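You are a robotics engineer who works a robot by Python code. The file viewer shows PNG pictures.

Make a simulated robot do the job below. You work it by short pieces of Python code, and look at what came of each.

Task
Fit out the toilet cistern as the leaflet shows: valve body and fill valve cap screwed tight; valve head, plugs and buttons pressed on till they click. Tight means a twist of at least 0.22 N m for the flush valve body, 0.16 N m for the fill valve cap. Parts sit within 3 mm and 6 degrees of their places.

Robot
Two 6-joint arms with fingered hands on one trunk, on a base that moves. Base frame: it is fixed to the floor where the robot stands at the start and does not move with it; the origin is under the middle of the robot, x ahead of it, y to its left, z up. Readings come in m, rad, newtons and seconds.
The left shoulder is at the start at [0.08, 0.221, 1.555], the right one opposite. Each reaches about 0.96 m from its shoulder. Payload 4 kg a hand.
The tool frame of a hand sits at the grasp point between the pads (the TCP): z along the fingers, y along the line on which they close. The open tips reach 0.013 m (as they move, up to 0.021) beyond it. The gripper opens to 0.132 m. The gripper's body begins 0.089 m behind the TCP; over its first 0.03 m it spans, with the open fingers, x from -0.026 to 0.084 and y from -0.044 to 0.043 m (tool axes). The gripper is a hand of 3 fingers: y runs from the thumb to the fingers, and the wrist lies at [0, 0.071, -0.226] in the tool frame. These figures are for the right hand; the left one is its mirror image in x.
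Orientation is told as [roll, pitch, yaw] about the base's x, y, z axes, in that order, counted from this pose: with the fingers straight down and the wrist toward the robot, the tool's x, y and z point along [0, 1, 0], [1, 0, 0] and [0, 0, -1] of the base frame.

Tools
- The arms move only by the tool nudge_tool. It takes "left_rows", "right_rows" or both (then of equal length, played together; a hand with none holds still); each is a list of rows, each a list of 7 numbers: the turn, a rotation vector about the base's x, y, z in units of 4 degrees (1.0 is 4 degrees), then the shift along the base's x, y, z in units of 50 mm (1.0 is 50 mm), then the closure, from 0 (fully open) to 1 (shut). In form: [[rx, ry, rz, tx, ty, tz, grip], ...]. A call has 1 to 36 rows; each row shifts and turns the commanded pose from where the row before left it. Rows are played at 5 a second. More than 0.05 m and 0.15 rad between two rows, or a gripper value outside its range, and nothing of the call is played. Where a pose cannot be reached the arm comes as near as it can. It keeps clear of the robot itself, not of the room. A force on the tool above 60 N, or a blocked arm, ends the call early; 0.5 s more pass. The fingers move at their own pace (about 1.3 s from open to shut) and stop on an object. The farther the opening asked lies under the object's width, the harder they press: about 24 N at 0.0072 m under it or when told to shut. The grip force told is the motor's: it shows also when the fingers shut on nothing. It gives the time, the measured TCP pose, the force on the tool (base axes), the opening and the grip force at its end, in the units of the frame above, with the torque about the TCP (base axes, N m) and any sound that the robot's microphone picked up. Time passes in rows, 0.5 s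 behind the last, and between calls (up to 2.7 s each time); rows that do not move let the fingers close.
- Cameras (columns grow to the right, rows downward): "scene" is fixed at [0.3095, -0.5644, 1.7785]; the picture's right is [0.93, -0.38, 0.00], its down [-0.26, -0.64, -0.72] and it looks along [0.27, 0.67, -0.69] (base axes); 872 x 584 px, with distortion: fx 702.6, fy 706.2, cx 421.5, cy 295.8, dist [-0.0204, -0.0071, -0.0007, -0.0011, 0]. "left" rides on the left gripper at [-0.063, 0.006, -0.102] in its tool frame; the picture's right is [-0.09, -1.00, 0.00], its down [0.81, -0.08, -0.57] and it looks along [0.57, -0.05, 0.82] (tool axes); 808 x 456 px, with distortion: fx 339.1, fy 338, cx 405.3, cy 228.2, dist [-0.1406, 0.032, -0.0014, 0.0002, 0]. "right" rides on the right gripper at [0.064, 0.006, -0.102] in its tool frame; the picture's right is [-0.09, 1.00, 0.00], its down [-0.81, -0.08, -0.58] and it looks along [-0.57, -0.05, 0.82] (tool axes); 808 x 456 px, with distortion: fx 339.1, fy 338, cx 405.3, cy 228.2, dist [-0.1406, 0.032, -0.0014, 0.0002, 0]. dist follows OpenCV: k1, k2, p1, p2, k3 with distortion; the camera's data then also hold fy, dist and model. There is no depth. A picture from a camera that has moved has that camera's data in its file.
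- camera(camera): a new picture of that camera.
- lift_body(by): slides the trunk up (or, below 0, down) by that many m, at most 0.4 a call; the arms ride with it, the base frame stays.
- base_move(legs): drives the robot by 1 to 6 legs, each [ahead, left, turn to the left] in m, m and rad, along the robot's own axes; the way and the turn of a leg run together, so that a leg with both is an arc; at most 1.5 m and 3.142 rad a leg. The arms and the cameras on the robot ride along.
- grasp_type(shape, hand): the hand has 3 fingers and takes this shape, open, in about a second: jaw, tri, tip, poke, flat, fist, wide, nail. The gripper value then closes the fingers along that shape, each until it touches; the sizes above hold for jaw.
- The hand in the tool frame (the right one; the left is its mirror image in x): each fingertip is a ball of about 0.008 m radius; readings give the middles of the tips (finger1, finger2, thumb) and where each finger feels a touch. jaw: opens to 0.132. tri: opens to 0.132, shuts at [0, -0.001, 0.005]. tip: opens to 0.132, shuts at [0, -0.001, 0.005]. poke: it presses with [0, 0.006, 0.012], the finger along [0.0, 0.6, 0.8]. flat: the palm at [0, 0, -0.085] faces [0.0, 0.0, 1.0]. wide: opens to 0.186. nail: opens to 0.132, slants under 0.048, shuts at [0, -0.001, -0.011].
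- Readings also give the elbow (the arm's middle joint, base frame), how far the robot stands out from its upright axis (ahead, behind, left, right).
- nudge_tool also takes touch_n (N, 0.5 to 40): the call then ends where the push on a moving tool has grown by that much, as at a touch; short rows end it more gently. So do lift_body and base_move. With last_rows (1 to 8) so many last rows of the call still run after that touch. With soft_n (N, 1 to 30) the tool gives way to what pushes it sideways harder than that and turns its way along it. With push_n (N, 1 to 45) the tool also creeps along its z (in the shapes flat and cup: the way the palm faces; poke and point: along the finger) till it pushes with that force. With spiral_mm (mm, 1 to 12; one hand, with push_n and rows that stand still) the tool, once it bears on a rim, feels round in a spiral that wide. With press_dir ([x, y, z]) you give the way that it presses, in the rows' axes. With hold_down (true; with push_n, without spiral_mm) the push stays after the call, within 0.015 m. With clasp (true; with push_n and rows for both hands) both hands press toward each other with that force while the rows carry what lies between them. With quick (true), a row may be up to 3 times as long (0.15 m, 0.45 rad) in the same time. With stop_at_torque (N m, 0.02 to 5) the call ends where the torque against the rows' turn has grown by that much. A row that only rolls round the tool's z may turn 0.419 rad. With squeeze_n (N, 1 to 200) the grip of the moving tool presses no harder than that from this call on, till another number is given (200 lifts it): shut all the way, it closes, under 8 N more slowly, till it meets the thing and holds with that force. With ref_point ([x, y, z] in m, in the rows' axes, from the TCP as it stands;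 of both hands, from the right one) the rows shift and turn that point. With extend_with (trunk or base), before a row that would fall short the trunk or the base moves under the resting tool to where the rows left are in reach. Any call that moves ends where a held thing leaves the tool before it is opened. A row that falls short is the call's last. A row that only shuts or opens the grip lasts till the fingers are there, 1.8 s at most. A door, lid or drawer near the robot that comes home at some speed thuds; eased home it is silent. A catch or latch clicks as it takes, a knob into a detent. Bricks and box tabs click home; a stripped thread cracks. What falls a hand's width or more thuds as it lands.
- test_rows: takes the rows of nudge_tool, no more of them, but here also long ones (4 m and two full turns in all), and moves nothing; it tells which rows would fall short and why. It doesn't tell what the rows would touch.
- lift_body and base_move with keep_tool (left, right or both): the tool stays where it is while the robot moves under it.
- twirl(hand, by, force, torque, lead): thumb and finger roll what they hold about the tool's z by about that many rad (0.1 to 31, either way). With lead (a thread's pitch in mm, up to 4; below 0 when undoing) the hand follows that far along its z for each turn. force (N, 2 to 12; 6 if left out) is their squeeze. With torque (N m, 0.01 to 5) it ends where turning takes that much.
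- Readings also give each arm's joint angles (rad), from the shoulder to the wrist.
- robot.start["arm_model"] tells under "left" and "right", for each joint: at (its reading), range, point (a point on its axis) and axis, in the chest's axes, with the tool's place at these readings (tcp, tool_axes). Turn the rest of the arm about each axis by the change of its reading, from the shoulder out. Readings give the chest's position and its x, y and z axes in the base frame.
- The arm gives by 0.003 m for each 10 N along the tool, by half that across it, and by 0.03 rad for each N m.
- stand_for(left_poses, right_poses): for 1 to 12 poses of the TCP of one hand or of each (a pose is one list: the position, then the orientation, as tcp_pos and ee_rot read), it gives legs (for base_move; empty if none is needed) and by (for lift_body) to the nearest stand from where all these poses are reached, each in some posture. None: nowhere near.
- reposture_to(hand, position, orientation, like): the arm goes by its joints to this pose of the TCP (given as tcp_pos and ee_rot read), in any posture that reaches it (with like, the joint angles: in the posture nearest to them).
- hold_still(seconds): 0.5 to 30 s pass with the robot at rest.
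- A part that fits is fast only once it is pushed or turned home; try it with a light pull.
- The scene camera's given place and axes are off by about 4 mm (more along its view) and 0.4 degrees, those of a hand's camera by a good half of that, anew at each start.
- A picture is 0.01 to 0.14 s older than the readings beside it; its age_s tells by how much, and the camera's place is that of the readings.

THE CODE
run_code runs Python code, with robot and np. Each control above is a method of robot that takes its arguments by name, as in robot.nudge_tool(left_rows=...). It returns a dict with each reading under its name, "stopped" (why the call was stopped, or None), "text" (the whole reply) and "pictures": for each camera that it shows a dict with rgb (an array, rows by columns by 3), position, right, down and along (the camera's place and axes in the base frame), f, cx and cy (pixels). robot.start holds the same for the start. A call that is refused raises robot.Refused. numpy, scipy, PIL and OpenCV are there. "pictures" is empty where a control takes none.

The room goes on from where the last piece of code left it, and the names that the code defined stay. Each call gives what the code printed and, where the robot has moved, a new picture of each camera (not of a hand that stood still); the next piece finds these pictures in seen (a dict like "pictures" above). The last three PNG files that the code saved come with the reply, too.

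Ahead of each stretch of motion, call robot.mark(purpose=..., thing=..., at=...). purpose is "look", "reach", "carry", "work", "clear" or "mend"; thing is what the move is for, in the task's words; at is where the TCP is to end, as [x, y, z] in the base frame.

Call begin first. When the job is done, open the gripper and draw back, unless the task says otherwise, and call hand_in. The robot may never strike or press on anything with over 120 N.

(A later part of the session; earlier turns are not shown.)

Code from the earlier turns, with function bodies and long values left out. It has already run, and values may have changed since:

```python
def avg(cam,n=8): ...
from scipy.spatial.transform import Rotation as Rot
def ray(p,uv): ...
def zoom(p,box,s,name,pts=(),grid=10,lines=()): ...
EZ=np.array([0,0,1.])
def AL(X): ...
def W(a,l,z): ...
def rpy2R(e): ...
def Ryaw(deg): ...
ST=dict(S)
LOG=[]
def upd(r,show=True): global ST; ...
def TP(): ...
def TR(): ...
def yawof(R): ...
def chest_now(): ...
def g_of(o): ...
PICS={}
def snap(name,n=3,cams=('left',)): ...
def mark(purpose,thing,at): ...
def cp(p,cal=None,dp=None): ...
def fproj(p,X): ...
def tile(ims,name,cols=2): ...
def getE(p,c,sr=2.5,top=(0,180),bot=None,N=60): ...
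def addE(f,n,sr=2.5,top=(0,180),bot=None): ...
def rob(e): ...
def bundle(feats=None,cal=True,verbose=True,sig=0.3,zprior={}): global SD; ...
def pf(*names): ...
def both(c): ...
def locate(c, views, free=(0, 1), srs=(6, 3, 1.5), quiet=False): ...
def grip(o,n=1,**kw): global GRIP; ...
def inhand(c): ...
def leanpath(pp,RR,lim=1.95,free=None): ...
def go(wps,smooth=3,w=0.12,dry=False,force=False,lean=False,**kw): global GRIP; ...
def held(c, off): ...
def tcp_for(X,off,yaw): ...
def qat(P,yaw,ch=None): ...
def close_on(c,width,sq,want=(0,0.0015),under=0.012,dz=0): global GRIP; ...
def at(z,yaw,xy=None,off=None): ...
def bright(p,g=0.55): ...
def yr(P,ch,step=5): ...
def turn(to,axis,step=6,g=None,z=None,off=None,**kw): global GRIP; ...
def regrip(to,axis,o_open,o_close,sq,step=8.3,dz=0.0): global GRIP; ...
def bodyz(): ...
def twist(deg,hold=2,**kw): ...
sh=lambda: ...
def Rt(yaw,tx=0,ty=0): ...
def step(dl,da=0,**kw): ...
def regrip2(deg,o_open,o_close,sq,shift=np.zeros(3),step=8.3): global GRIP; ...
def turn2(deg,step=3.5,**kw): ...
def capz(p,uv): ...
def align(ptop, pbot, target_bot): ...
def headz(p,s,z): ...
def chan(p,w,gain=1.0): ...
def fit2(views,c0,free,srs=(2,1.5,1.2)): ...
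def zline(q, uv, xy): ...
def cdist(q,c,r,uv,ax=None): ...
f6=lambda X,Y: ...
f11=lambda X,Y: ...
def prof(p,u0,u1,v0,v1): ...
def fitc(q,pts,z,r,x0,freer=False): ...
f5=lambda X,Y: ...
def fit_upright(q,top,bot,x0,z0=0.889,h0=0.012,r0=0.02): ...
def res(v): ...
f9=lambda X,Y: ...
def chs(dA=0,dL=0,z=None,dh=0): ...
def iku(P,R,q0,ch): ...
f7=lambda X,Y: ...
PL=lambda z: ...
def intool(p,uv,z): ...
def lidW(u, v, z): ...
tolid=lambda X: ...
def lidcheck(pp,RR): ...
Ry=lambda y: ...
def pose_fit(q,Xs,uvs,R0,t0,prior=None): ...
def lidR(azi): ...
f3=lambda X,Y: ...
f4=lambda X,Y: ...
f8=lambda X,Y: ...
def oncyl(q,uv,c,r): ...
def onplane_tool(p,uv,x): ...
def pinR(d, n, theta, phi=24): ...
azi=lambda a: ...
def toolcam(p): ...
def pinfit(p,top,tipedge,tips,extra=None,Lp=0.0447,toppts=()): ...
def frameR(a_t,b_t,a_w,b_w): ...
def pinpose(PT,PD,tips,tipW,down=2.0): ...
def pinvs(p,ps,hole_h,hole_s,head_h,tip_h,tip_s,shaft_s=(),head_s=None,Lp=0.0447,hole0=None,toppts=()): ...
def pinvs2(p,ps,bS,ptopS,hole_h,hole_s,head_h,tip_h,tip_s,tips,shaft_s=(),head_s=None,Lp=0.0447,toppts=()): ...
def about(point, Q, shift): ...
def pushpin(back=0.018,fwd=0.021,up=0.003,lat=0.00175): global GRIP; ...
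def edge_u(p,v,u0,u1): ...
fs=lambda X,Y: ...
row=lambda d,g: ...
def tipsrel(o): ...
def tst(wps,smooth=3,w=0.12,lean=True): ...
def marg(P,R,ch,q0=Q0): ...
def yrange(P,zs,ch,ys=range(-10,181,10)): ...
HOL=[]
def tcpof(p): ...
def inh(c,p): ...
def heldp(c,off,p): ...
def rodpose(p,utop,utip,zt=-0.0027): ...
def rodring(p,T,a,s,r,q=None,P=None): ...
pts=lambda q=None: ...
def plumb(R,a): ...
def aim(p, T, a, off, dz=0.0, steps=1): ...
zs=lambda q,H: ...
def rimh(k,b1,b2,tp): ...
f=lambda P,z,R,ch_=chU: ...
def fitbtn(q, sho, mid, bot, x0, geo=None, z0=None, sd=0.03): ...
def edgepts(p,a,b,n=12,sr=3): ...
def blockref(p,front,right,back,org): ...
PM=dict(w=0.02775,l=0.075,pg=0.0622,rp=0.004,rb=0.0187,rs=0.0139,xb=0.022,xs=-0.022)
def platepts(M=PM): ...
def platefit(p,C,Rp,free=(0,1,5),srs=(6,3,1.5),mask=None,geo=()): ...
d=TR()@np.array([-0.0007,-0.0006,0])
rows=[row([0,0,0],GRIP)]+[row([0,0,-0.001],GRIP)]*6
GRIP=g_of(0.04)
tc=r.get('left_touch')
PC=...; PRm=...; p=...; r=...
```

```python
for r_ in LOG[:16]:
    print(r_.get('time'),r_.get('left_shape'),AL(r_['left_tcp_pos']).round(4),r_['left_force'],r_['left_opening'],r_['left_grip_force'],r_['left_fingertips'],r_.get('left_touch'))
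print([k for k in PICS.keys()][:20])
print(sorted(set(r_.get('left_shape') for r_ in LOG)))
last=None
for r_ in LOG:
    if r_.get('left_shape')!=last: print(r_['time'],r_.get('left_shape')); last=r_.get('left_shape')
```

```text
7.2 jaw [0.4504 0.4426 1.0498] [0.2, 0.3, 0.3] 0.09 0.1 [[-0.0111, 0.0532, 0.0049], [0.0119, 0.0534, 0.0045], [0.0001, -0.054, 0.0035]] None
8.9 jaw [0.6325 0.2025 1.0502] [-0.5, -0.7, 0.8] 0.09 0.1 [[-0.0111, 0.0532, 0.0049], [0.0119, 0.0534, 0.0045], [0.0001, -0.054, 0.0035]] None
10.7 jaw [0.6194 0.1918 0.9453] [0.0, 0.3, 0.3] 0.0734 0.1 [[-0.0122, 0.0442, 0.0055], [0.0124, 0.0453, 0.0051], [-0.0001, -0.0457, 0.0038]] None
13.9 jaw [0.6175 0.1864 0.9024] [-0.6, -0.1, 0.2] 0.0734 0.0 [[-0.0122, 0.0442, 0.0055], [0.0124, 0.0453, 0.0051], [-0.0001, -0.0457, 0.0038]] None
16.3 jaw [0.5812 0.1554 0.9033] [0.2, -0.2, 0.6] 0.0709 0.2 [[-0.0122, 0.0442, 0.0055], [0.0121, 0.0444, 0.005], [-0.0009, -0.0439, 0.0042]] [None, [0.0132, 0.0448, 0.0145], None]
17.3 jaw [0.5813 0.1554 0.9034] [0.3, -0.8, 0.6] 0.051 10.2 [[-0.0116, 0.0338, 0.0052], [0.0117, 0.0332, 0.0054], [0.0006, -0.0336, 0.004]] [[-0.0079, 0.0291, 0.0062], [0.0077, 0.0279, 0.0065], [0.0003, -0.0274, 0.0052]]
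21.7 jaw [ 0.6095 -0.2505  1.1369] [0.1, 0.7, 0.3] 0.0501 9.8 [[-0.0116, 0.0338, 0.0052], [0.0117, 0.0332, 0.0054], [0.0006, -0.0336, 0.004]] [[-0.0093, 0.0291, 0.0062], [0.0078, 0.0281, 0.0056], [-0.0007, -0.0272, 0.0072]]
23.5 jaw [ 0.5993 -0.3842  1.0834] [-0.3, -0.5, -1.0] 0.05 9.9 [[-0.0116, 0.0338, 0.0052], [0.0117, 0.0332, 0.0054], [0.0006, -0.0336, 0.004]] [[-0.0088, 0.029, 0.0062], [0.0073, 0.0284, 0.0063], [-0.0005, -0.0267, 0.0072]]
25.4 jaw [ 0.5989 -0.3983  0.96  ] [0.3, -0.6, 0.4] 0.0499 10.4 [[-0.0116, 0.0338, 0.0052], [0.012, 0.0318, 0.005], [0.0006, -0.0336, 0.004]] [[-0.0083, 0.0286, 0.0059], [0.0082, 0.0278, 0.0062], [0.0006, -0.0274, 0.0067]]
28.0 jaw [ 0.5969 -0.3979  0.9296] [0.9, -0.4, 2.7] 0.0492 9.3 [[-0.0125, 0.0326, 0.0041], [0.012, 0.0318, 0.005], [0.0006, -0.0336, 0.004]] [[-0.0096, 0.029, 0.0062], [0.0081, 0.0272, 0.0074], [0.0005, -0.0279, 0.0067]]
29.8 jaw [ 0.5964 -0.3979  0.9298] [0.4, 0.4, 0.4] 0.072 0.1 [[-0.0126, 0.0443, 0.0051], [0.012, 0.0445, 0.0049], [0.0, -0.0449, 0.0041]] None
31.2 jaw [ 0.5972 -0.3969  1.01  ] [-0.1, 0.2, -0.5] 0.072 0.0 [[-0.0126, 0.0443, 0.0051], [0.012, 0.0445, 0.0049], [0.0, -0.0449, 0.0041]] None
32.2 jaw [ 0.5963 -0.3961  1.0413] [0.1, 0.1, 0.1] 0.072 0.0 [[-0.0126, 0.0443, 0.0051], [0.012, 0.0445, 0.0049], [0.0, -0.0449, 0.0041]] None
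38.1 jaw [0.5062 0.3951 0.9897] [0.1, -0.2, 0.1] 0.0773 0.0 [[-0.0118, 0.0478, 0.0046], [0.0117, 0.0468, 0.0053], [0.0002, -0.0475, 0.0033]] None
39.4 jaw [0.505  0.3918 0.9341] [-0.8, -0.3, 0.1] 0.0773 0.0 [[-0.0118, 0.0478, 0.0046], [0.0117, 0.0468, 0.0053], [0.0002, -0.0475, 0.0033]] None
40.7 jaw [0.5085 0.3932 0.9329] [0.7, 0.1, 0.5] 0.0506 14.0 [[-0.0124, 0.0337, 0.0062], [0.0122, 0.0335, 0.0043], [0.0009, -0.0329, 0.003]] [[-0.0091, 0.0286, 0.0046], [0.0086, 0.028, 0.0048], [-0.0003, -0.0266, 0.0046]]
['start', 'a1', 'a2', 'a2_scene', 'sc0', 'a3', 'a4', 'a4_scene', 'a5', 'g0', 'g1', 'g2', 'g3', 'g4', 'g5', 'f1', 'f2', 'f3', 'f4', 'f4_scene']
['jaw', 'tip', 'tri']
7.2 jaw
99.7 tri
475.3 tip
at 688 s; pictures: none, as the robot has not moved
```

```python
PC,PRm,_=platefit(p,np.r_[PC[:2],0.896],Ryaw(85.2),free=(0,1,5),srs=(10,6,3,1.5)); PC,PRm,_=platefit(p,PC,PRm,free=(0,1,2,5),srs=(3,1.5))
YP=yawof(PRm)+90; print(YP)
print([marg(np.r_[PC[:2],z],Ryaw(YP),chest_now())[1].round(2).tolist() for z in (0.895,0.93)])
print([marg(np.r_[W(0.5984,-0.399,0)[:2],z],Ryaw(93.35),chest_now())[1].round(2).tolist() for z in (1.10,1.13)])
hov=np.r_[PC[:2],0.932]
wps=[(TP()+[0,0,0.014],88,g_of(0.05),0.014),(hov,YP,0.0,0.02)]
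t=tst(wps,w=0.14)
print(robot.start['text'][:1500])
```

```text
plate [0.5391 0.2786 0.896 ] yaw 84.91 n 133 med 0.31 in hand [-1.1 -1.8 19. ] [0.75 0.23 0.63] {}
plate [0.5391 0.2786 0.896 ] yaw 84.92 n 132 med 0.30 in hand [-1.1 -1.8 18.9] [0.75 0.23 0.62] {}
174.9216164908454
[[1.36, -0.22, 0.0, 1.64, 0.53, -0.91, 2.25], [1.36, -0.24, 0.0, 1.76, 0.49, -1.0, 2.32]]
[[-0.11, 0.6, 0.0, 1.17, 0.41, -1.2, 2.49], [-0.11, 0.61, 0.0, 1.24, 0.4, -1.27, 2.52]]
rows 14 bad [] qmin [ 1.36 -0.24  0.    1.46  0.49 -1.92  0.95] qmax [ 1.44  0.02  0.    1.77  0.7  -1.    2.32] elbow zmin 1.207
every row is in reach
left fingertips at the last pose, as now bent (base frame): [[0.372, 0.461, 0.926], [0.379, 0.438, 0.926], [0.42, 0.463, 0.927]]
time: 0.0
left_tcp_pos: [0.2144, 0.6246, 0.9426]
left_ee_rot: [0.0, 0.003, -0.001]
left_force: [-0.7, 0.1, -1.2]
left_moment: [0.02, 0.02, 0.0]
left_opening: 0.132
left_grip_force: 0.1
left_shape: jaw
left_fingertips: [[-0.0117, 0.0738, 0.0055], [0.0128, 0.0733, 0.0044], [0.0003, -0.0746, 0.004]]
left_joint angles: [1.103, 0.188, 0.0, 1.417, -0.649, -1.894, -1.225]
left_elbow: [0.129, 0.3151, 1.195]
right_tcp_pos: [0.5678, -0.3989, 0.9436]
right_ee_rot: [0.0, 0.002, 0.001]
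right_force: [-0.1, -0.3, -0.1]
right_moment: [0.02, 0.02, -0.01]
right_opening: 0.1319
right_grip_force: 0.1
right_shape: jaw
right_fingertips: [[0.0118, 0.074, 0.0051], [-0.0119, 0.0746, 0.0055], [0.0008, -0.0744, 0.0034]]
right_joint angles: [0.309, 0.656, 0.0, 0.696, -0.218, -2.016, -0.335]
right_elbow: [0.326, -0.2996, 1.2787]
trunk travel left (down, up): [-0.808, 0.032]
robot x, y, heading: [-0.0024, -0.001, 0.003]
stands out: [0.702, 0.29, 0.674, 0.448]
chest position: [0.0033, 0.0017, 1.5552]
chest axes: [[1.0, 0.0, -0.0023], [0.0, 1.0, -0.0004], [0.0023, 0.0004, 1.0]]
at 688 s; pictures: scene
```

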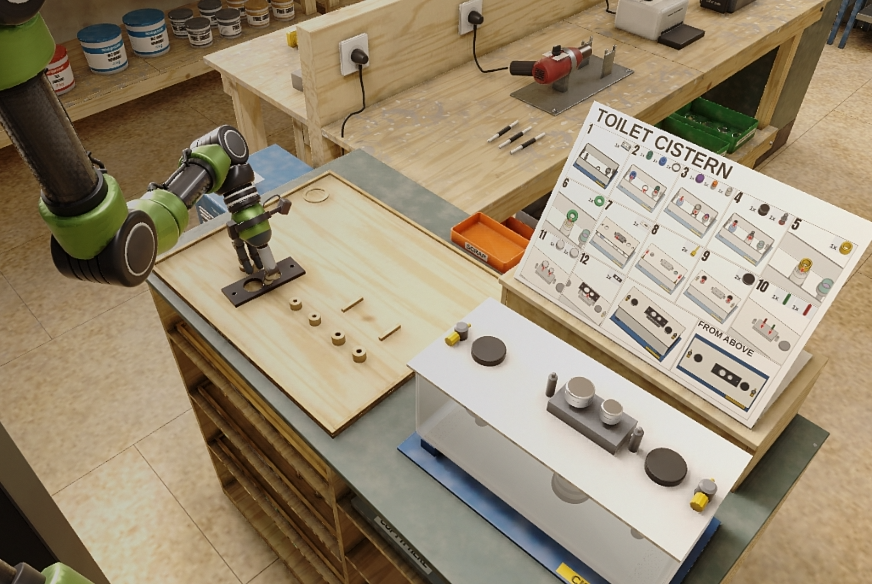

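```python
pr_=avg('right',3); 
ims=[zoom(pr_,(170,180,300,310),5,None),zoom(pr_,(550,125,680,255),5,None)]
for k in ('a1','w2'):
    p_=PICS[k]; print(k,p_.get('tips'))
    ims.append(zoom(p_,(480,170,610,300),5,None))
tile(ims,'a.png')
print(ST['right_fingertips'])
```

```text
a1 [[-0.0111, 0.0532, 0.0049], [0.0119, 0.0534, 0.0045], [0.0001, -0.054, 0.0035]]
w2 [[-0.012, 0.0387, 0.005], [0.0123, 0.039, 0.0041], [0.0003, -0.0418, 0.0047]]
[[0.0118, 0.074, 0.0051], [-0.0119, 0.0746, 0.0055], [0.0008, -0.0744, 0.0034]]
at 688 s; pictures: a.png
```

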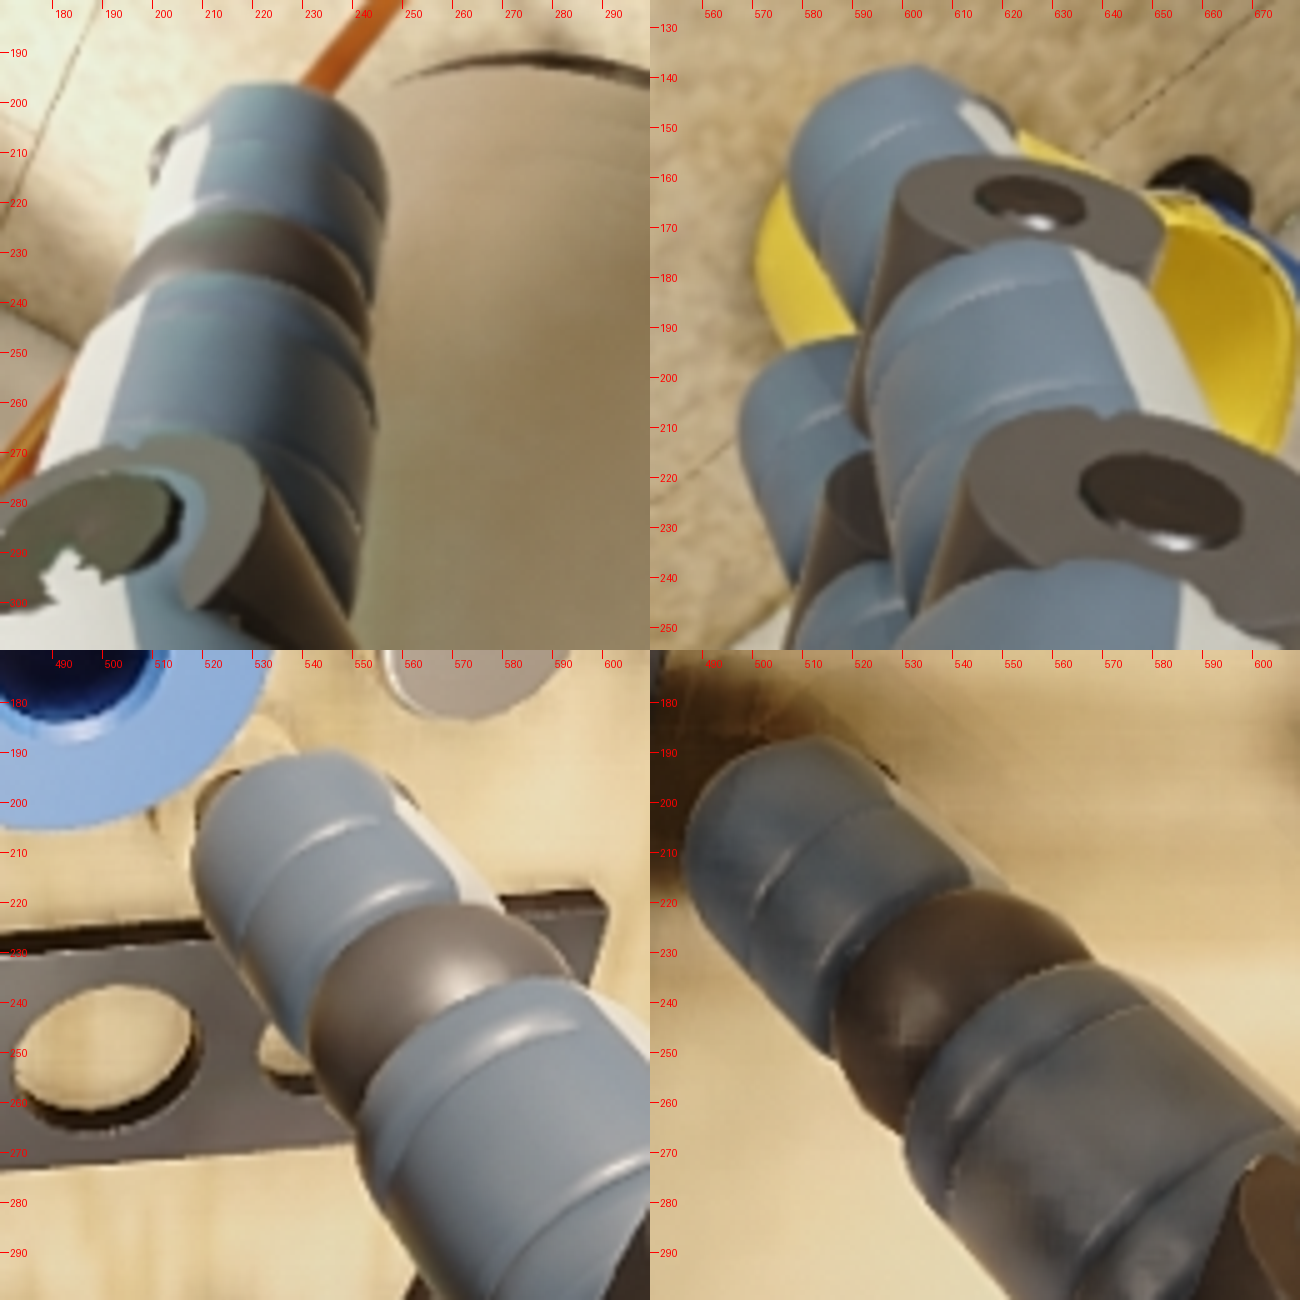

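```python
def onx(p_,R,P,uv,x=0):
    o=R.T@(np.array(p_['position'])-P); d=R.T@ray(p_,np.array(uv,float)); return o+d*(x-o[0])/d[0]
Rr=rpy2R(ST['right_ee_rot']); Pr=np.array(ST['right_tcp_pos'])
for nm,p_,R,P,t_,k_ in (('132',pr_,Rr,Pr,(224,218),(217,249)),('90',cp(PICS['a1']),PICS['a1']['R'],tcpof(PICS['a1']),(541,212),(569,247)),('63',cp(PICS['w2']),PICS['w2']['R'],tcpof(PICS['w2']),(509,209),(543,244))):
    a_,b_=onx(p_,R,P,t_),onx(p_,R,P,k_); d=a_-b_; print(nm,(a_*1e3).round(1),(b_*1e3).round(1),'inward slant',np.degrees(np.arctan2(d[1],d[2])).round(1),np.linalg.norm(d).round(4))
# touches of nails on flat things seen so far
for r_ in LOG:
    tc=r_.get('left_touch')
    if tc:
        for k in range(3):
            if tc[k] is not None:
                d=np.array(tc[k])-r_['left_fingertips'][k]
                if d[2]>0.0075 and np.linalg.norm(d)<0.014: print(r_['time'],r_['left_shape'],r_['left_opening'],k,(d*1e3).round(1),r_['left_fingertips'][k],r_['left_force'])
```

```text
132 [  0.  -73.1   6.9] [  0.  -66.2 -13.8] inward slant -18.6 0.0219
90 [  0.  -52.6   3.8] [  0.  -55.3 -17.3] inward slant 7.3 0.0213
63 [  0.  -39.7   4.7] [  0.  -46.1 -16.2] inward slant 16.9 0.0218
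16.3 jaw 0.0709 1 [1.1 0.4 9.5] [0.0121, 0.0444, 0.005] [0.2, -0.2, 0.6]
388.9 tri 0.0241 2 [-1.1 -1.  10. ] [0.0003, -0.021, 0.004] [-0.8, -0.1, 1.0]
423.3 tri 0.0404 0 [3.2 0.4 8.8] [-0.0115, 0.0278, 0.0051] [0.3, -2.3, 4.3]
423.3 tri 0.0404 1 [-4.5  0.2  7.9] [0.0119, 0.0288, 0.0057] [0.3, -2.3, 4.3]
431.3 tri 0.0774 1 [ 0.3  2.7 10. ] [0.0121, 0.0466, 0.0048] [-0.3, -0.1, 0.5]
454.4 tri 0.0699 2 [-5.8 -5.4 11.1] [0.0008, -0.0433, 0.0033] [0.2, -0.4, 0.2]
472.1 tri 0.0634 2 [-5.  -3.7  9.6] [-0.0002, -0.0408, 0.004] [0.0, -0.3, 1.5]
506.5 tip 0.0271 2 [ 5.4 -0.1  9. ] [-0.0005, -0.0225, 0.0045] [0.1, 1.0, 3.0]
508.4 tip 0.0192 2 [ 5.5 -0.8 11.1] [-0.0004, -0.0182, 0.0043] [-0.5, -0.3, -0.3]
535.4 tip 0.0173 2 [ 5.4 -1.7 10.3] [-0.0006, -0.0253, 0.006] [12.7, -13.6, 3.3]
546.2 tip 0.0081 1 [-2.4 -1.9  8.9] [0.012, 0.0116, 0.0053] [-4.7, -1.2, 2.6]
570.8 tip 0.0175 2 [ 0.1 -0.6 11. ] [0.0, -0.0192, 0.0042] [0.4, 0.6, 3.2]
583.2 tip 0.0531 2 [-4.5 -4.7  7.5] [-0.0002, -0.0351, 0.0044] [-0.6, -1.4, 0.6]
598.8 tip 0.0135 1 [ 3.1 -0.4 10.4] [0.0113, 0.0147, 0.0047] [-0.9, 0.8, 1.9]
598.8 tip 0.0135 2 [ 2.1 -1.7 10.8] [0.0, -0.0158, 0.0042] [-0.9, 0.8, 1.9]
643.5 tip 0.0351 2 [ 2.5 -1.5  9.8] [-0.0007, -0.0272, 0.004] [-0.1, 0.3, 0.2]
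686.1 tip 0.0583 2 [ 0.4 -3.4  9.5] [0.0003, -0.0385, 0.0043] [0.0, -0.6, 1.0]
at 688 s; pictures: none, as the robot has not moved
```

```python
YP=yawof(PRm); RPk=Ryaw(YP); g=g_of(0.059)
tgt=np.r_[PC[:2],0.9075]-RPk@np.array([-0.0008,-0.0002,0])+(TP()-tcpof(p))*[1,1,0]
mark('mend','plate',np.r_[tgt[:2],0.902])
d=tgt-TP(); w_=Rot.from_matrix(RPk@TR().T).as_rotvec()
rows=[[*map(float,w_/np.radians(4)),*map(float,np.r_[d[:2],0.001]/0.05),g],row([0,0,0],g),row([0,0,d[2]-0.001],g)]+[row([0,0,-0.0012],g)]*7
r=upd(robot.nudge_tool(left_rows=rows,touch_n=4)); GRIP=g; print(ST['left_fingertips'])
snap('w6',2); p=PICS['w6']; PC,PRm,_=platefit(p,PC,PRm,free=(0,1,2,5))
```

```text
t 690.9 stop stopped in row 9 (left hand): the force on the tool changed by as much as was asked; the commanded pose now lies on the row's line, as far along as the tool got | AL [0.5398 0.2798 0.9035] rp -0.1 -0.2 yaw 85.0 F [-0.5, -1.1, 2.4] M [0.11, 0.06, 0.01] open 0.0585 gf 0.1 q [ 1.4   0.04  0.    1.41  0.55 -1.89  0.92] chz 1.5833
   > left_touch: [-, [0.013, 0.0383, 0.0148], -]
   > left joints allow a turn about the tool's z of: [0.349, -1.92]
   > stopped in row 9 (left hand): the force on the tool changed by as much as was asked; the commanded pose now lies on the row's line, as far along as the tool got
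[[-0.0114, 0.0371, 0.0051], [0.0115, 0.0369, 0.005], [0.0004, -0.0382, 0.0034]]
plate [0.5407 0.2776 0.896 ] yaw 84.90 n 141 med 0.23 in hand [-1.1 -1.   7.7] [0.23 0.11 0.12] {}
at 691 s; pictures: scene, left
```

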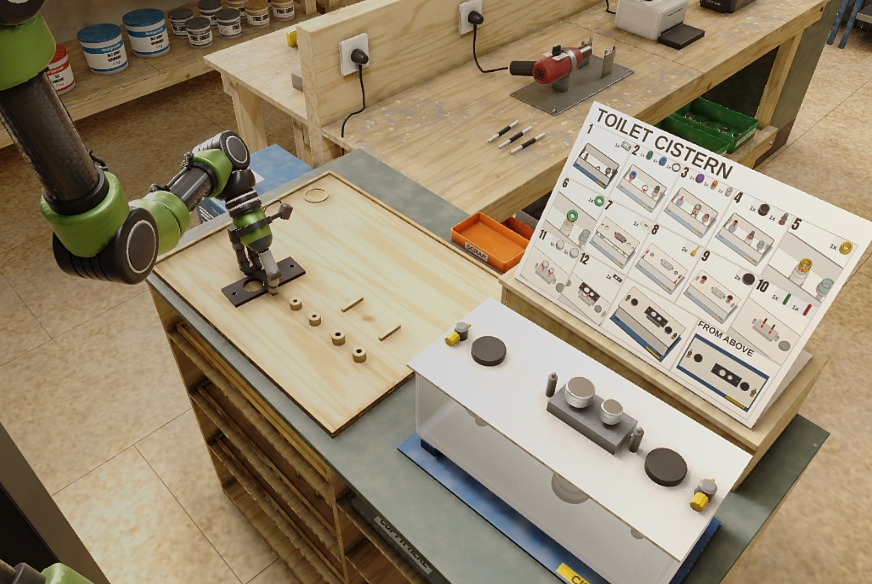

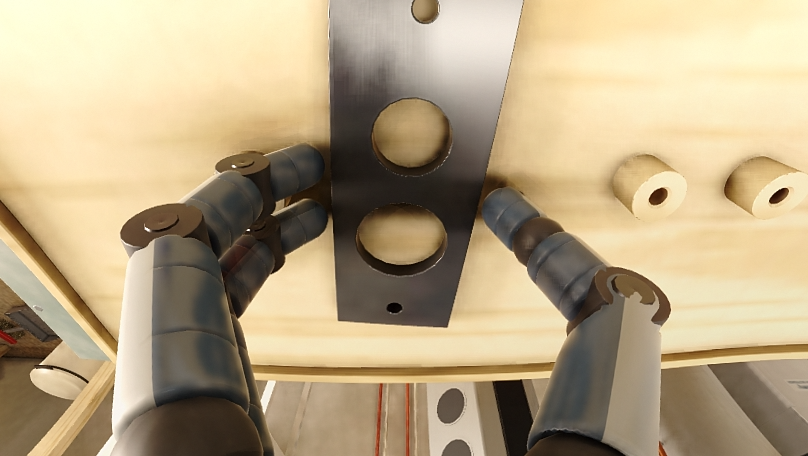

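```python
r=upd(robot.nudge_tool(left_rows=[row([0,0,0],GRIP)]*4,push_n=10)); print(ST['left_fingertips'])
snap('w7',1); p=PICS['w7']; PC,PRm,_=platefit(p,PC,PRm,free=(0,1,2,5))
```

```text
t 691.9 stop None | AL [0.5399 0.2797 0.903 ] rp -0.2 -0.2 yaw 85.0 F [0.8, -0.9, 10.3] M [0.01, 0.09, 0.03] open 0.059 gf 0.1 q [ 1.4   0.04  0.    1.4   0.54 -1.88  0.92] chz 1.5849
   > left_mean force: [-0.17, -0.42, 6.69]
   > left_touch: [[-0.0097, 0.038, 0.014], [0.0131, 0.0382, 0.0138], [0.0029, -0.0425, 0.0144]]
   > left joints allow a turn about the tool's z of: [0.349, -1.92]
[[-0.0114, 0.0371, 0.0051], [0.0115, 0.0369, 0.005], [0.0004, -0.0382, 0.0034]]
plate [0.5406 0.2777 0.8959] yaw 84.88 n 141 med 0.25 in hand [-0.9 -0.8  7.2] [0.23 0.23 0.15] {}
at 692 s; pictures: scene
```

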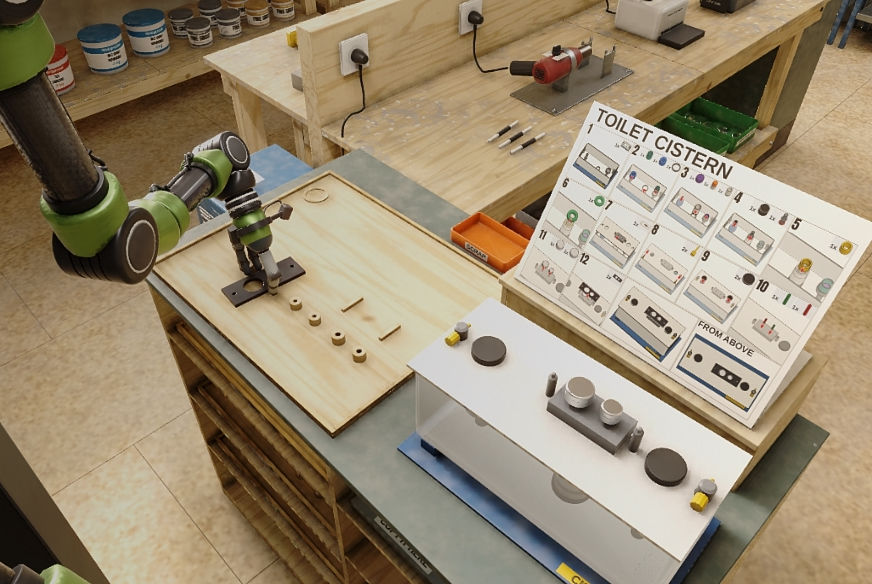

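```python
GRIP=g_of(0.04)
r=upd(robot.nudge_tool(left_rows=[row([0,0,0],GRIP)]*3,squeeze_n=12,push_n=10)); print(ST['left_fingertips'])
snap('w8',1); p=PICS['w8']; PC,PRm,_=platefit(p,PC,PRm,free=(0,1,2,3,4,5))
zoom(bright(p,0.7),(270,120,540,260),4,'a.png')
```

```text
t 693.3 stop None | AL [0.5401 0.2799 0.903 ] rp -0.2 -0.3 yaw 85.0 F [0.2, 0.8, 10.7] M [0.09, 0.06, 0.0] open 0.0516 gf 12.4 q [ 1.4   0.04  0.    1.4   0.54 -1.88  0.92] chz 1.5848
   > left_mean force: [-0.3, 0.2, 10.54]
   > left_touch: [[-0.0107, 0.031, 0.0093], [0.0123, 0.0286, 0.0079], [0.0, -0.0287, 0.007]]
   > left joints allow a turn about the tool's z of: [0.349, -1.92]
[[-0.0122, 0.033, 0.0048], [0.0117, 0.0332, 0.0049], [0.0, -0.0341, 0.0044]]
plate [0.5408 0.2782 0.8958] yaw 84.83 n 138 med 0.25 in hand [-0.9 -0.6  7.3] [0.49 0.32 0.2 ] {}
at 693 s; pictures: scene, left, a.png
```

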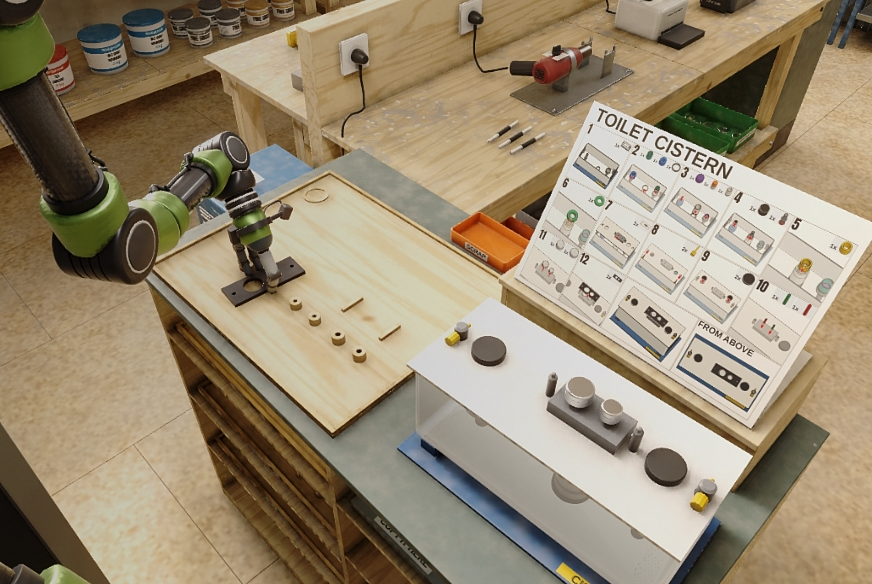

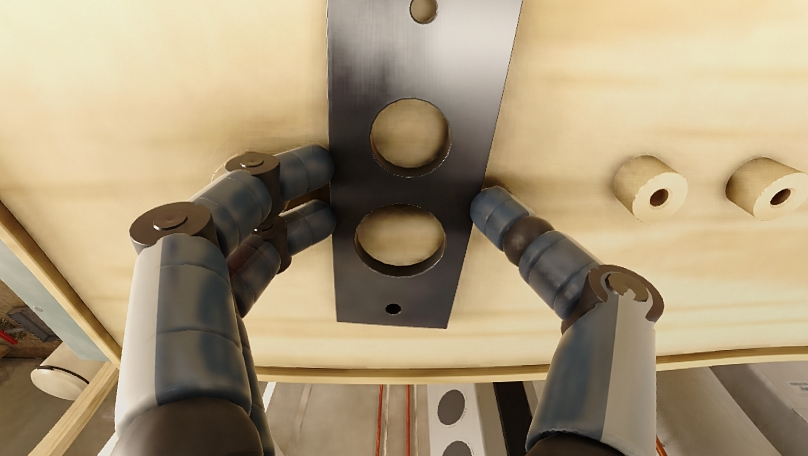

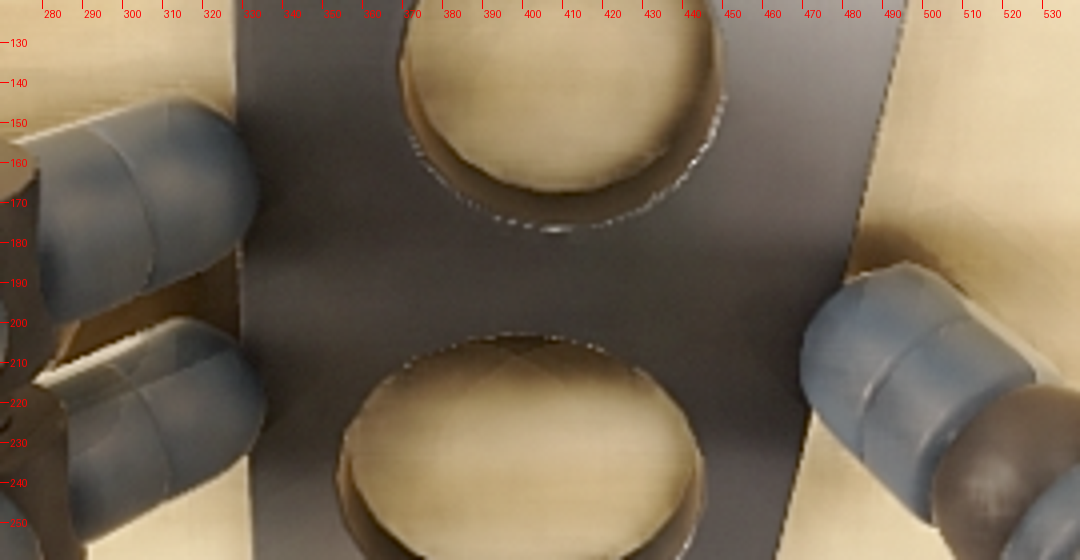

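```python
OFL=inh(PC,p); RLT=p['R'].T@PRm
r=upd(robot.nudge_tool(left_rows=[row([0,0,0.002],GRIP)]*5)); print(ST['left_fingertips'])
snap('w9',1); p=PICS['w9']; PC,PRm,_=platefit(p,tcpof(p)+p['R']@OFL,p['R']@RLT,free=(0,1,2,3,4,5),srs=(8,4,2,1.5))
```

```text
t 694.7 stop None | AL [0.5394 0.2796 0.9094] rp -0.2 0.2 yaw 85.0 F [0.2, 0.8, 1.5] M [-0.04, -0.05, -0.03] open 0.0439 gf 11.8 q [ 1.4   0.04  0.    1.43  0.55 -1.91  0.93] chz 1.5835
   > left_touch: [[-0.0108, 0.0239, 0.0058], [0.0115, 0.0242, 0.006], [-0.003, -0.0314, 0.0132]]
   > left joints allow a turn about the tool's z of: [0.175, -1.92]
[[-0.0122, 0.0294, 0.0055], [0.0121, 0.0295, 0.0056], [0.0002, -0.0304, 0.0032]]
plate [0.5408 0.2742 0.9034] yaw 86.04 n 113 med 0.45 in hand [-1.9 -3.7  5.6] [-7.86 -2.87 -0.79] {}
at 695 s; pictures: scene, left
```

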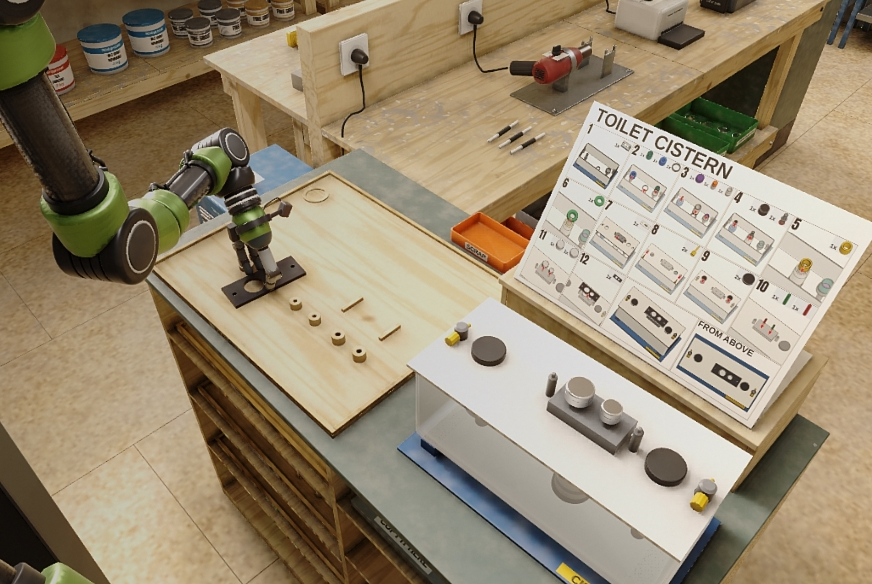

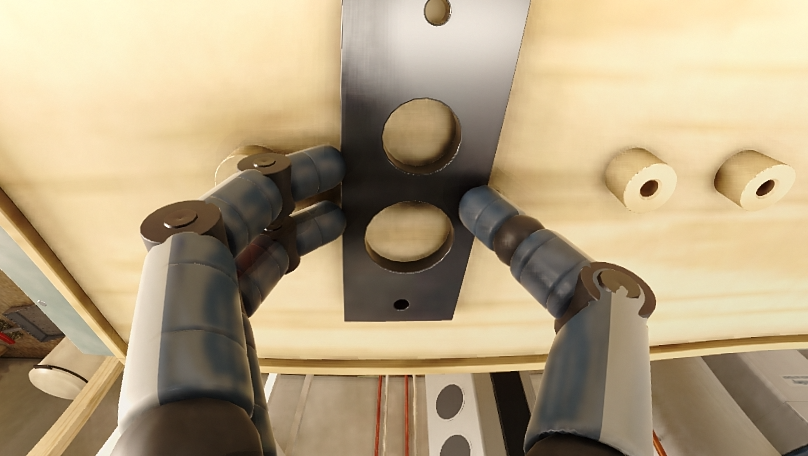

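```python
snap('w10',4,cams=('left','scene')); p=PICS['w10']
occ=lambda U,X:~(((U[:,0]<352)&(U[:,1]>138)&(U[:,1]<245))|((U[:,0]>452)&(U[:,1]>178)&(U[:,1]<245)))
for k in range(2): PC,PRm,_=platefit(p,PC,PRm,free=(0,1,2,3,4,5),srs=(8,5,3,1.5),mask=occ)
for sg in (1,-1):
    for x in (-0.074,0,0.074):
        X=PC+PRm@np.array([x,sg*0.0276,0]); Xb=PC+PRm@np.array([x,sg*0.0276,0.0073]); print(sg,x,'top in hand',(inh(X,p)*1e3).round(1),'bottom z',Xb[2].round(4))
zoom(bright(p,0.7),(290,0,560,335),3.5,'a.png',pts=list(fproj(cp(p),PC+platepts()[0]@PRm.T)))
zoom(PICS['w10_scene'],(210,235,315,315),10,'b.png')
```

```text
plate [0.5391 0.2735 0.899 ] yaw 84.54 n 126 med 0.17 in hand [-0.2 -4.6 10. ] [-5.41  0.32  0.48] {}
plate [0.5391 0.2735 0.899 ] yaw 84.54 n 126 med 0.17 in hand [-0.2 -4.6 10. ] [-5.41  0.32  0.48] {}
1 -0.074 top in hand [-74.4  22.3   7.8] bottom z 0.894
1 0 top in hand [-0.4 22.9  7.4] bottom z 0.8942
1 0.074 top in hand [73.6 23.5  6.9] bottom z 0.8945
-1 -0.074 top in hand [-73.9 -32.7  13. ] bottom z 0.889
-1 0 top in hand [  0.1 -32.1  12.6] bottom z 0.8892
-1 0.074 top in hand [ 74.1 -31.4  12.1] bottom z 0.8894
at 695 s; pictures: a.png, b.png
```

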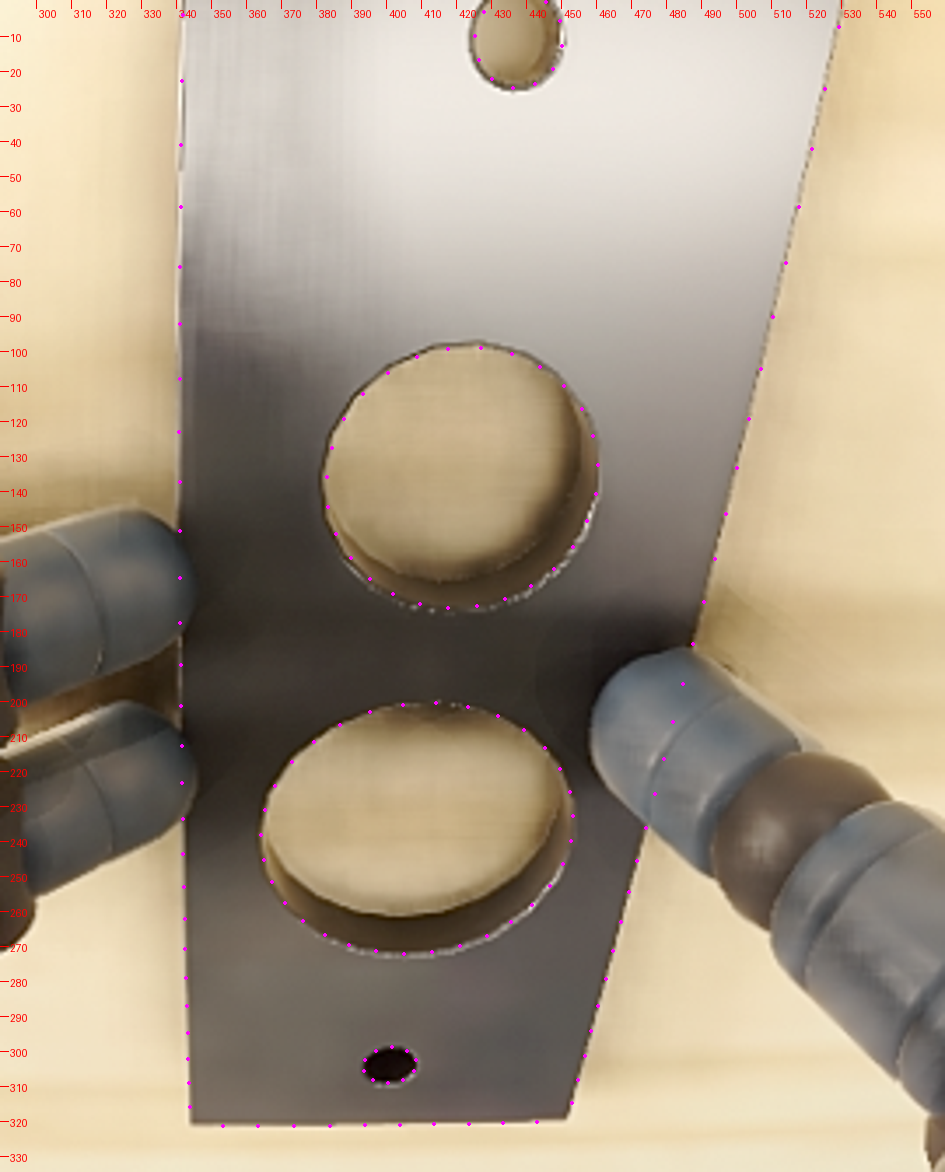

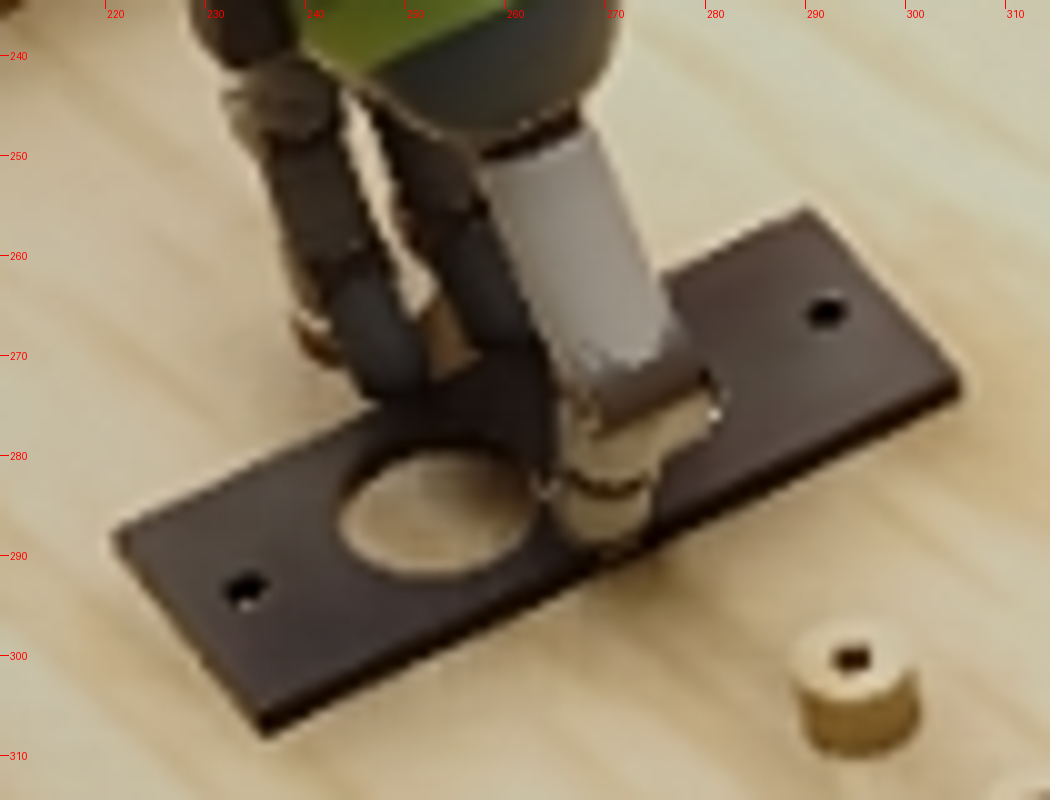

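```python
r=upd(robot.nudge_tool(left_rows=[row([0,0,0],GRIP)]*5,push_n=10)); print(ST['left_fingertips'])
def look_plate(nm,n=2,cams=('left',)):
    global PC,PRm,p,OFL,RLT
    snap(nm,n,cams=cams); p=PICS[nm]
    PC,PRm=tcpof(p)+p['R']@OFL,p['R']@RLT
    PC,PRm,_=platefit(p,PC,PRm,free=(0,1,2,3,4,5),srs=(10,8,5,3,1.5),mask=occ)
    OFL=inh(PC,p); RLT=p['R'].T@PRm
    for sg in (1,-1):
        X=PC+PRm@np.array([0,sg*0.0276,0]); Xb=PC+PRm@np.array([0,sg*0.0276,0.0073]); print(sg,'top edge in hand',(inh(X,p)*1e3).round(1),'bottom z',Xb[2].round(4))
OFL=inh(PC,p); RLT=p['R'].T@PRm
look_plate('w11')
```

```text
t 695.9 stop None | AL [0.54   0.2793 0.9075] rp -0.2 0.6 yaw 84.9 F [-0.8, 0.3, 9.3] M [-0.28, -0.06, -0.02] open 0.0446 gf 12.4 q [ 1.4   0.04  0.    1.41  0.55 -1.91  0.92] chz 1.5842
   > left_mean force: [-0.72, -0.09, 7.94]
   > left_touch: [[-0.0123, 0.0243, 0.0056], [0.0118, 0.0241, 0.0057], [-0.0016, -0.0303, 0.0117]]
   > left joints allow a turn about the tool's z of: [0.175, -1.92]
[[-0.0122, 0.0294, 0.0055], [0.0121, 0.0295, 0.0056], [0.0002, -0.0304, 0.0032]]
plate [0.539  0.2757 0.8967] yaw 84.63 n 125 med 0.21 in hand [-0.2 -4.2  9.9] [-4.42  0.34  0.23] {}
1 top edge in hand [-0.3 23.3  7.8] bottom z 0.8912
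-1 top edge in hand [ -0.1 -31.7  12. ] bottom z 0.8875
at 696 s; pictures: scene
```

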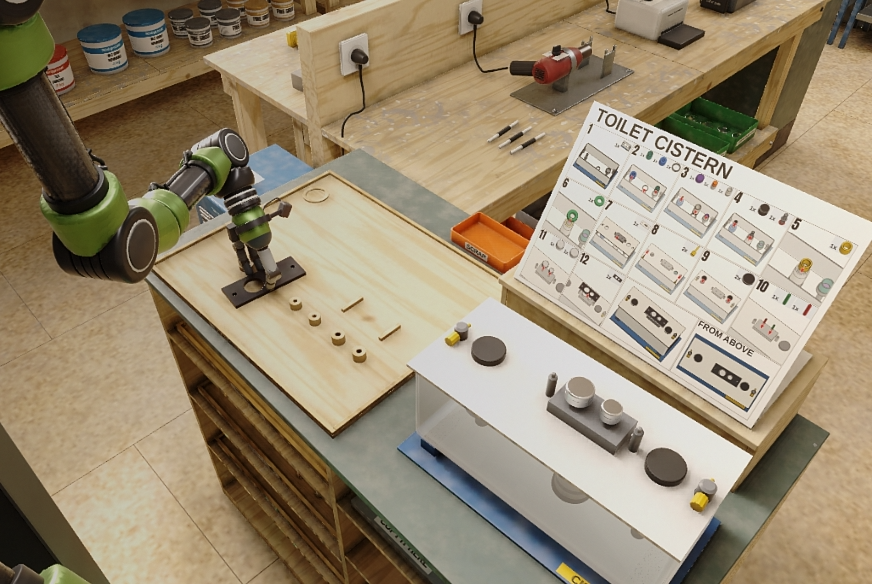

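```python
mark('carry','plate',W(0.5984,-0.399,1.115))
r=upd(robot.nudge_tool(left_rows=[row([0,0,0.002],GRIP)]*3+[row([0,0,0.003],GRIP)]*2)); print(ST['left_fingertips'])
look_plate('w12',2,('left','scene'))
```

```text
t 697.7 stop None | AL [0.5397 0.2787 0.9164] rp 0.0 0.1 yaw 85.0 F [-0.8, 0.6, -0.9] M [-0.02, -0.06, 0.0] open 0.0444 gf 11.6 q [ 1.4   0.03  0.    1.45  0.55 -1.92  0.94] chz 1.5827
   > left_touch: [[-0.0122, 0.0246, 0.0054], [0.0121, 0.024, 0.0053], [-0.0018, -0.031, 0.0129]]
   > left joints allow a turn about the tool's z of: [0.175, -1.92]
[[-0.0122, 0.0294, 0.0055], [0.0121, 0.0295, 0.0056], [0.0002, -0.0304, 0.0032]]
plate [0.5393 0.2748 0.9051] yaw 84.49 n 126 med 0.19 in hand [-0.4 -4.3  9.9] [-4.91 -0.04  0.48] {}
1 top edge in hand [-0.7 23.2  7.6] bottom z 0.9001
-1 top edge in hand [ -0.2 -31.8  12.3] bottom z 0.8955
at 698 s; pictures: scene, left
```

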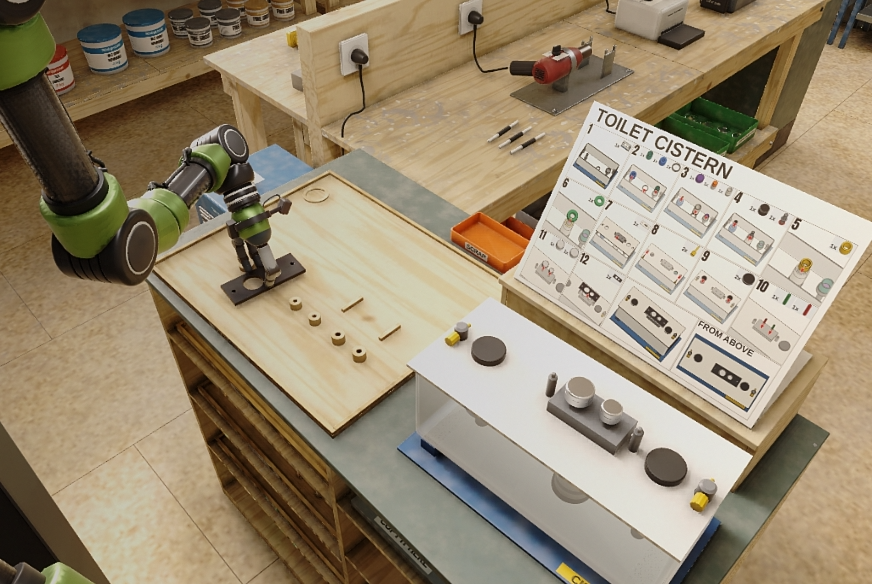

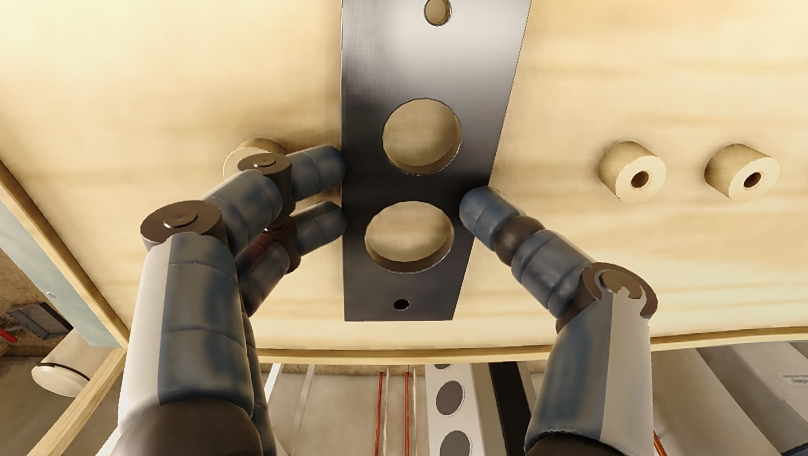

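```python
r=upd(robot.hold_still(seconds=4)); print(ST['left_fingertips'])
look_plate('w13',3)
```

```text
t 701.7 stop None | AL [0.5397 0.2788 0.9163] rp 0.0 0.1 yaw 85.0 F [0.1, -0.3, 0.5] M [0.0, 0.01, 0.02] open 0.0444 gf 11.8 q [ 1.4   0.03  0.    1.45  0.55 -1.92  0.94] chz 1.5827
   > left_mean force: [-0.1, 0.03, -0.46]
   > left_touch: [[-0.0111, 0.024, 0.0059], [0.0124, 0.024, 0.0058], [-0.0019, -0.0309, 0.0131]]
[[-0.0122, 0.0294, 0.0055], [0.0121, 0.0295, 0.0056], [0.0002, -0.0304, 0.0032]]
plate [0.5393 0.2748 0.905 ] yaw 84.50 n 126 med 0.19 in hand [-0.4 -4.3  9.9] [-4.93 -0.04  0.48] {}
1 top edge in hand [-0.7 23.2  7.6] bottom z 0.9
-1 top edge in hand [ -0.2 -31.8  12.3] bottom z 0.8954
at 702 s; pictures: scene
```

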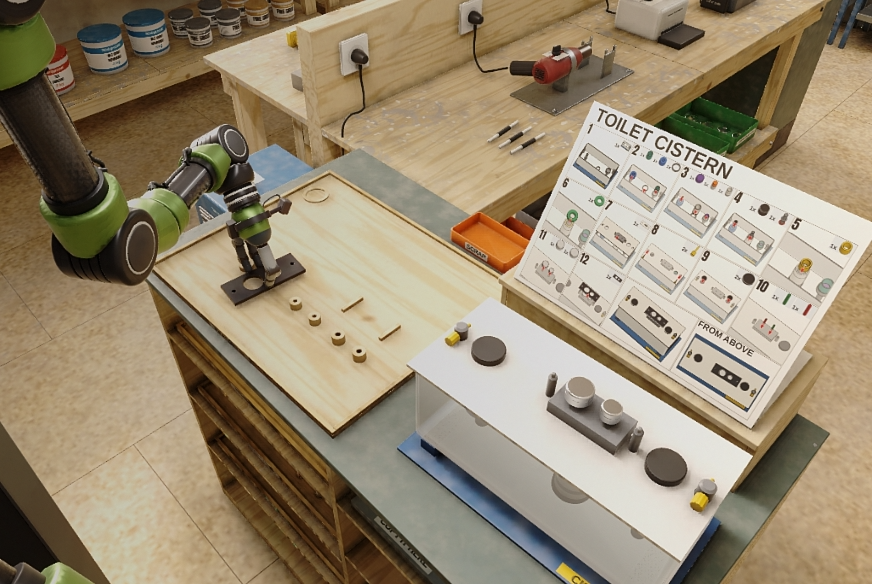

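```python
BC=(HOL[0][:3]+HOL[1][:3])/2
RQ=Ryaw(3.3)@RLT.T
def tq(ztop): return np.r_[BC[:2],ztop]-RQ@OFL
print(AL(tq(1.105)),AL(tq(1.126)),sh())
c0,h0=chest_now()
q0=np.array([-0.05,0.95,0,0.5,0.55,-1.9,1.0])
for dL in (0,-0.02,-0.04,-0.06):
    for z in (1.583,1.57,1.556,1.54):
        o=[]
        for zt in (1.104,1.126):
            q_,ok=iku(tq(zt),RQ,q0,chs(0,dL,z)); o.append((ok,q_.round(2)[[1,3,5]].tolist()))
        print(dL,z,o)
```

```text
[ 0.6035 -0.3984  1.1145] [ 0.6035 -0.3984  1.1355] [0.2282 0.1276 1.5827]
0 1.583 [(False, [0.98, 0.5, -1.95]), (False, [0.99, 0.54, -1.98])]
0 1.57 [(False, [1.0, 0.5, -1.96]), (False, [1.26, 0.03, -1.78])]
0 1.556 [(False, [1.04, 0.45, -1.96]), (False, [1.23, 0.11, -1.84])]
0 1.54 [(False, [1.25, 0.05, -1.8]), (False, [1.21, 0.21, -1.9])]
-0.02 1.583 [(False, [1.18, 0.07, -1.77]), (True, [1.09, 0.32, -1.91])]
-0.02 1.57 [(False, [1.13, 0.21, -1.85]), (True, [1.05, 0.44, -1.97])]
-0.02 1.556 [(True, [1.07, 0.37, -1.94]), (True, [1.03, 0.52, -2.02])]
-0.02 1.54 [(True, [1.04, 0.49, -2.0]), (True, [1.02, 0.6, -2.07])]
-0.04 1.583 [(True, [0.97, 0.49, -1.96]), (True, [0.94, 0.61, -2.04])]
-0.04 1.57 [(True, [0.95, 0.57, -2.01]), (True, [0.94, 0.67, -2.07])]
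-0.04 1.556 [(True, [0.94, 0.64, -2.05]), (True, [0.93, 0.72, -2.11])]
-0.04 1.54 [(True, [0.94, 0.7, -2.09]), (True, [0.93, 0.76, -2.15])]
-0.06 1.583 [(True, [0.87, 0.69, -2.05]), (True, [0.86, 0.77, -2.11])]
-0.06 1.57 [(True, [0.87, 0.74, -2.09]), (True, [0.86, 0.81, -2.14])]
-0.06 1.556 [(True, [0.86, 0.79, -2.12]), (True, [0.86, 0.85, -2.17])]
-0.06 1.54 [(True, [0.86, 0.83, -2.16]), (True, [0.87, 0.89, -2.2])]
at 702 s; pictures: none, as the robot has not moved
```

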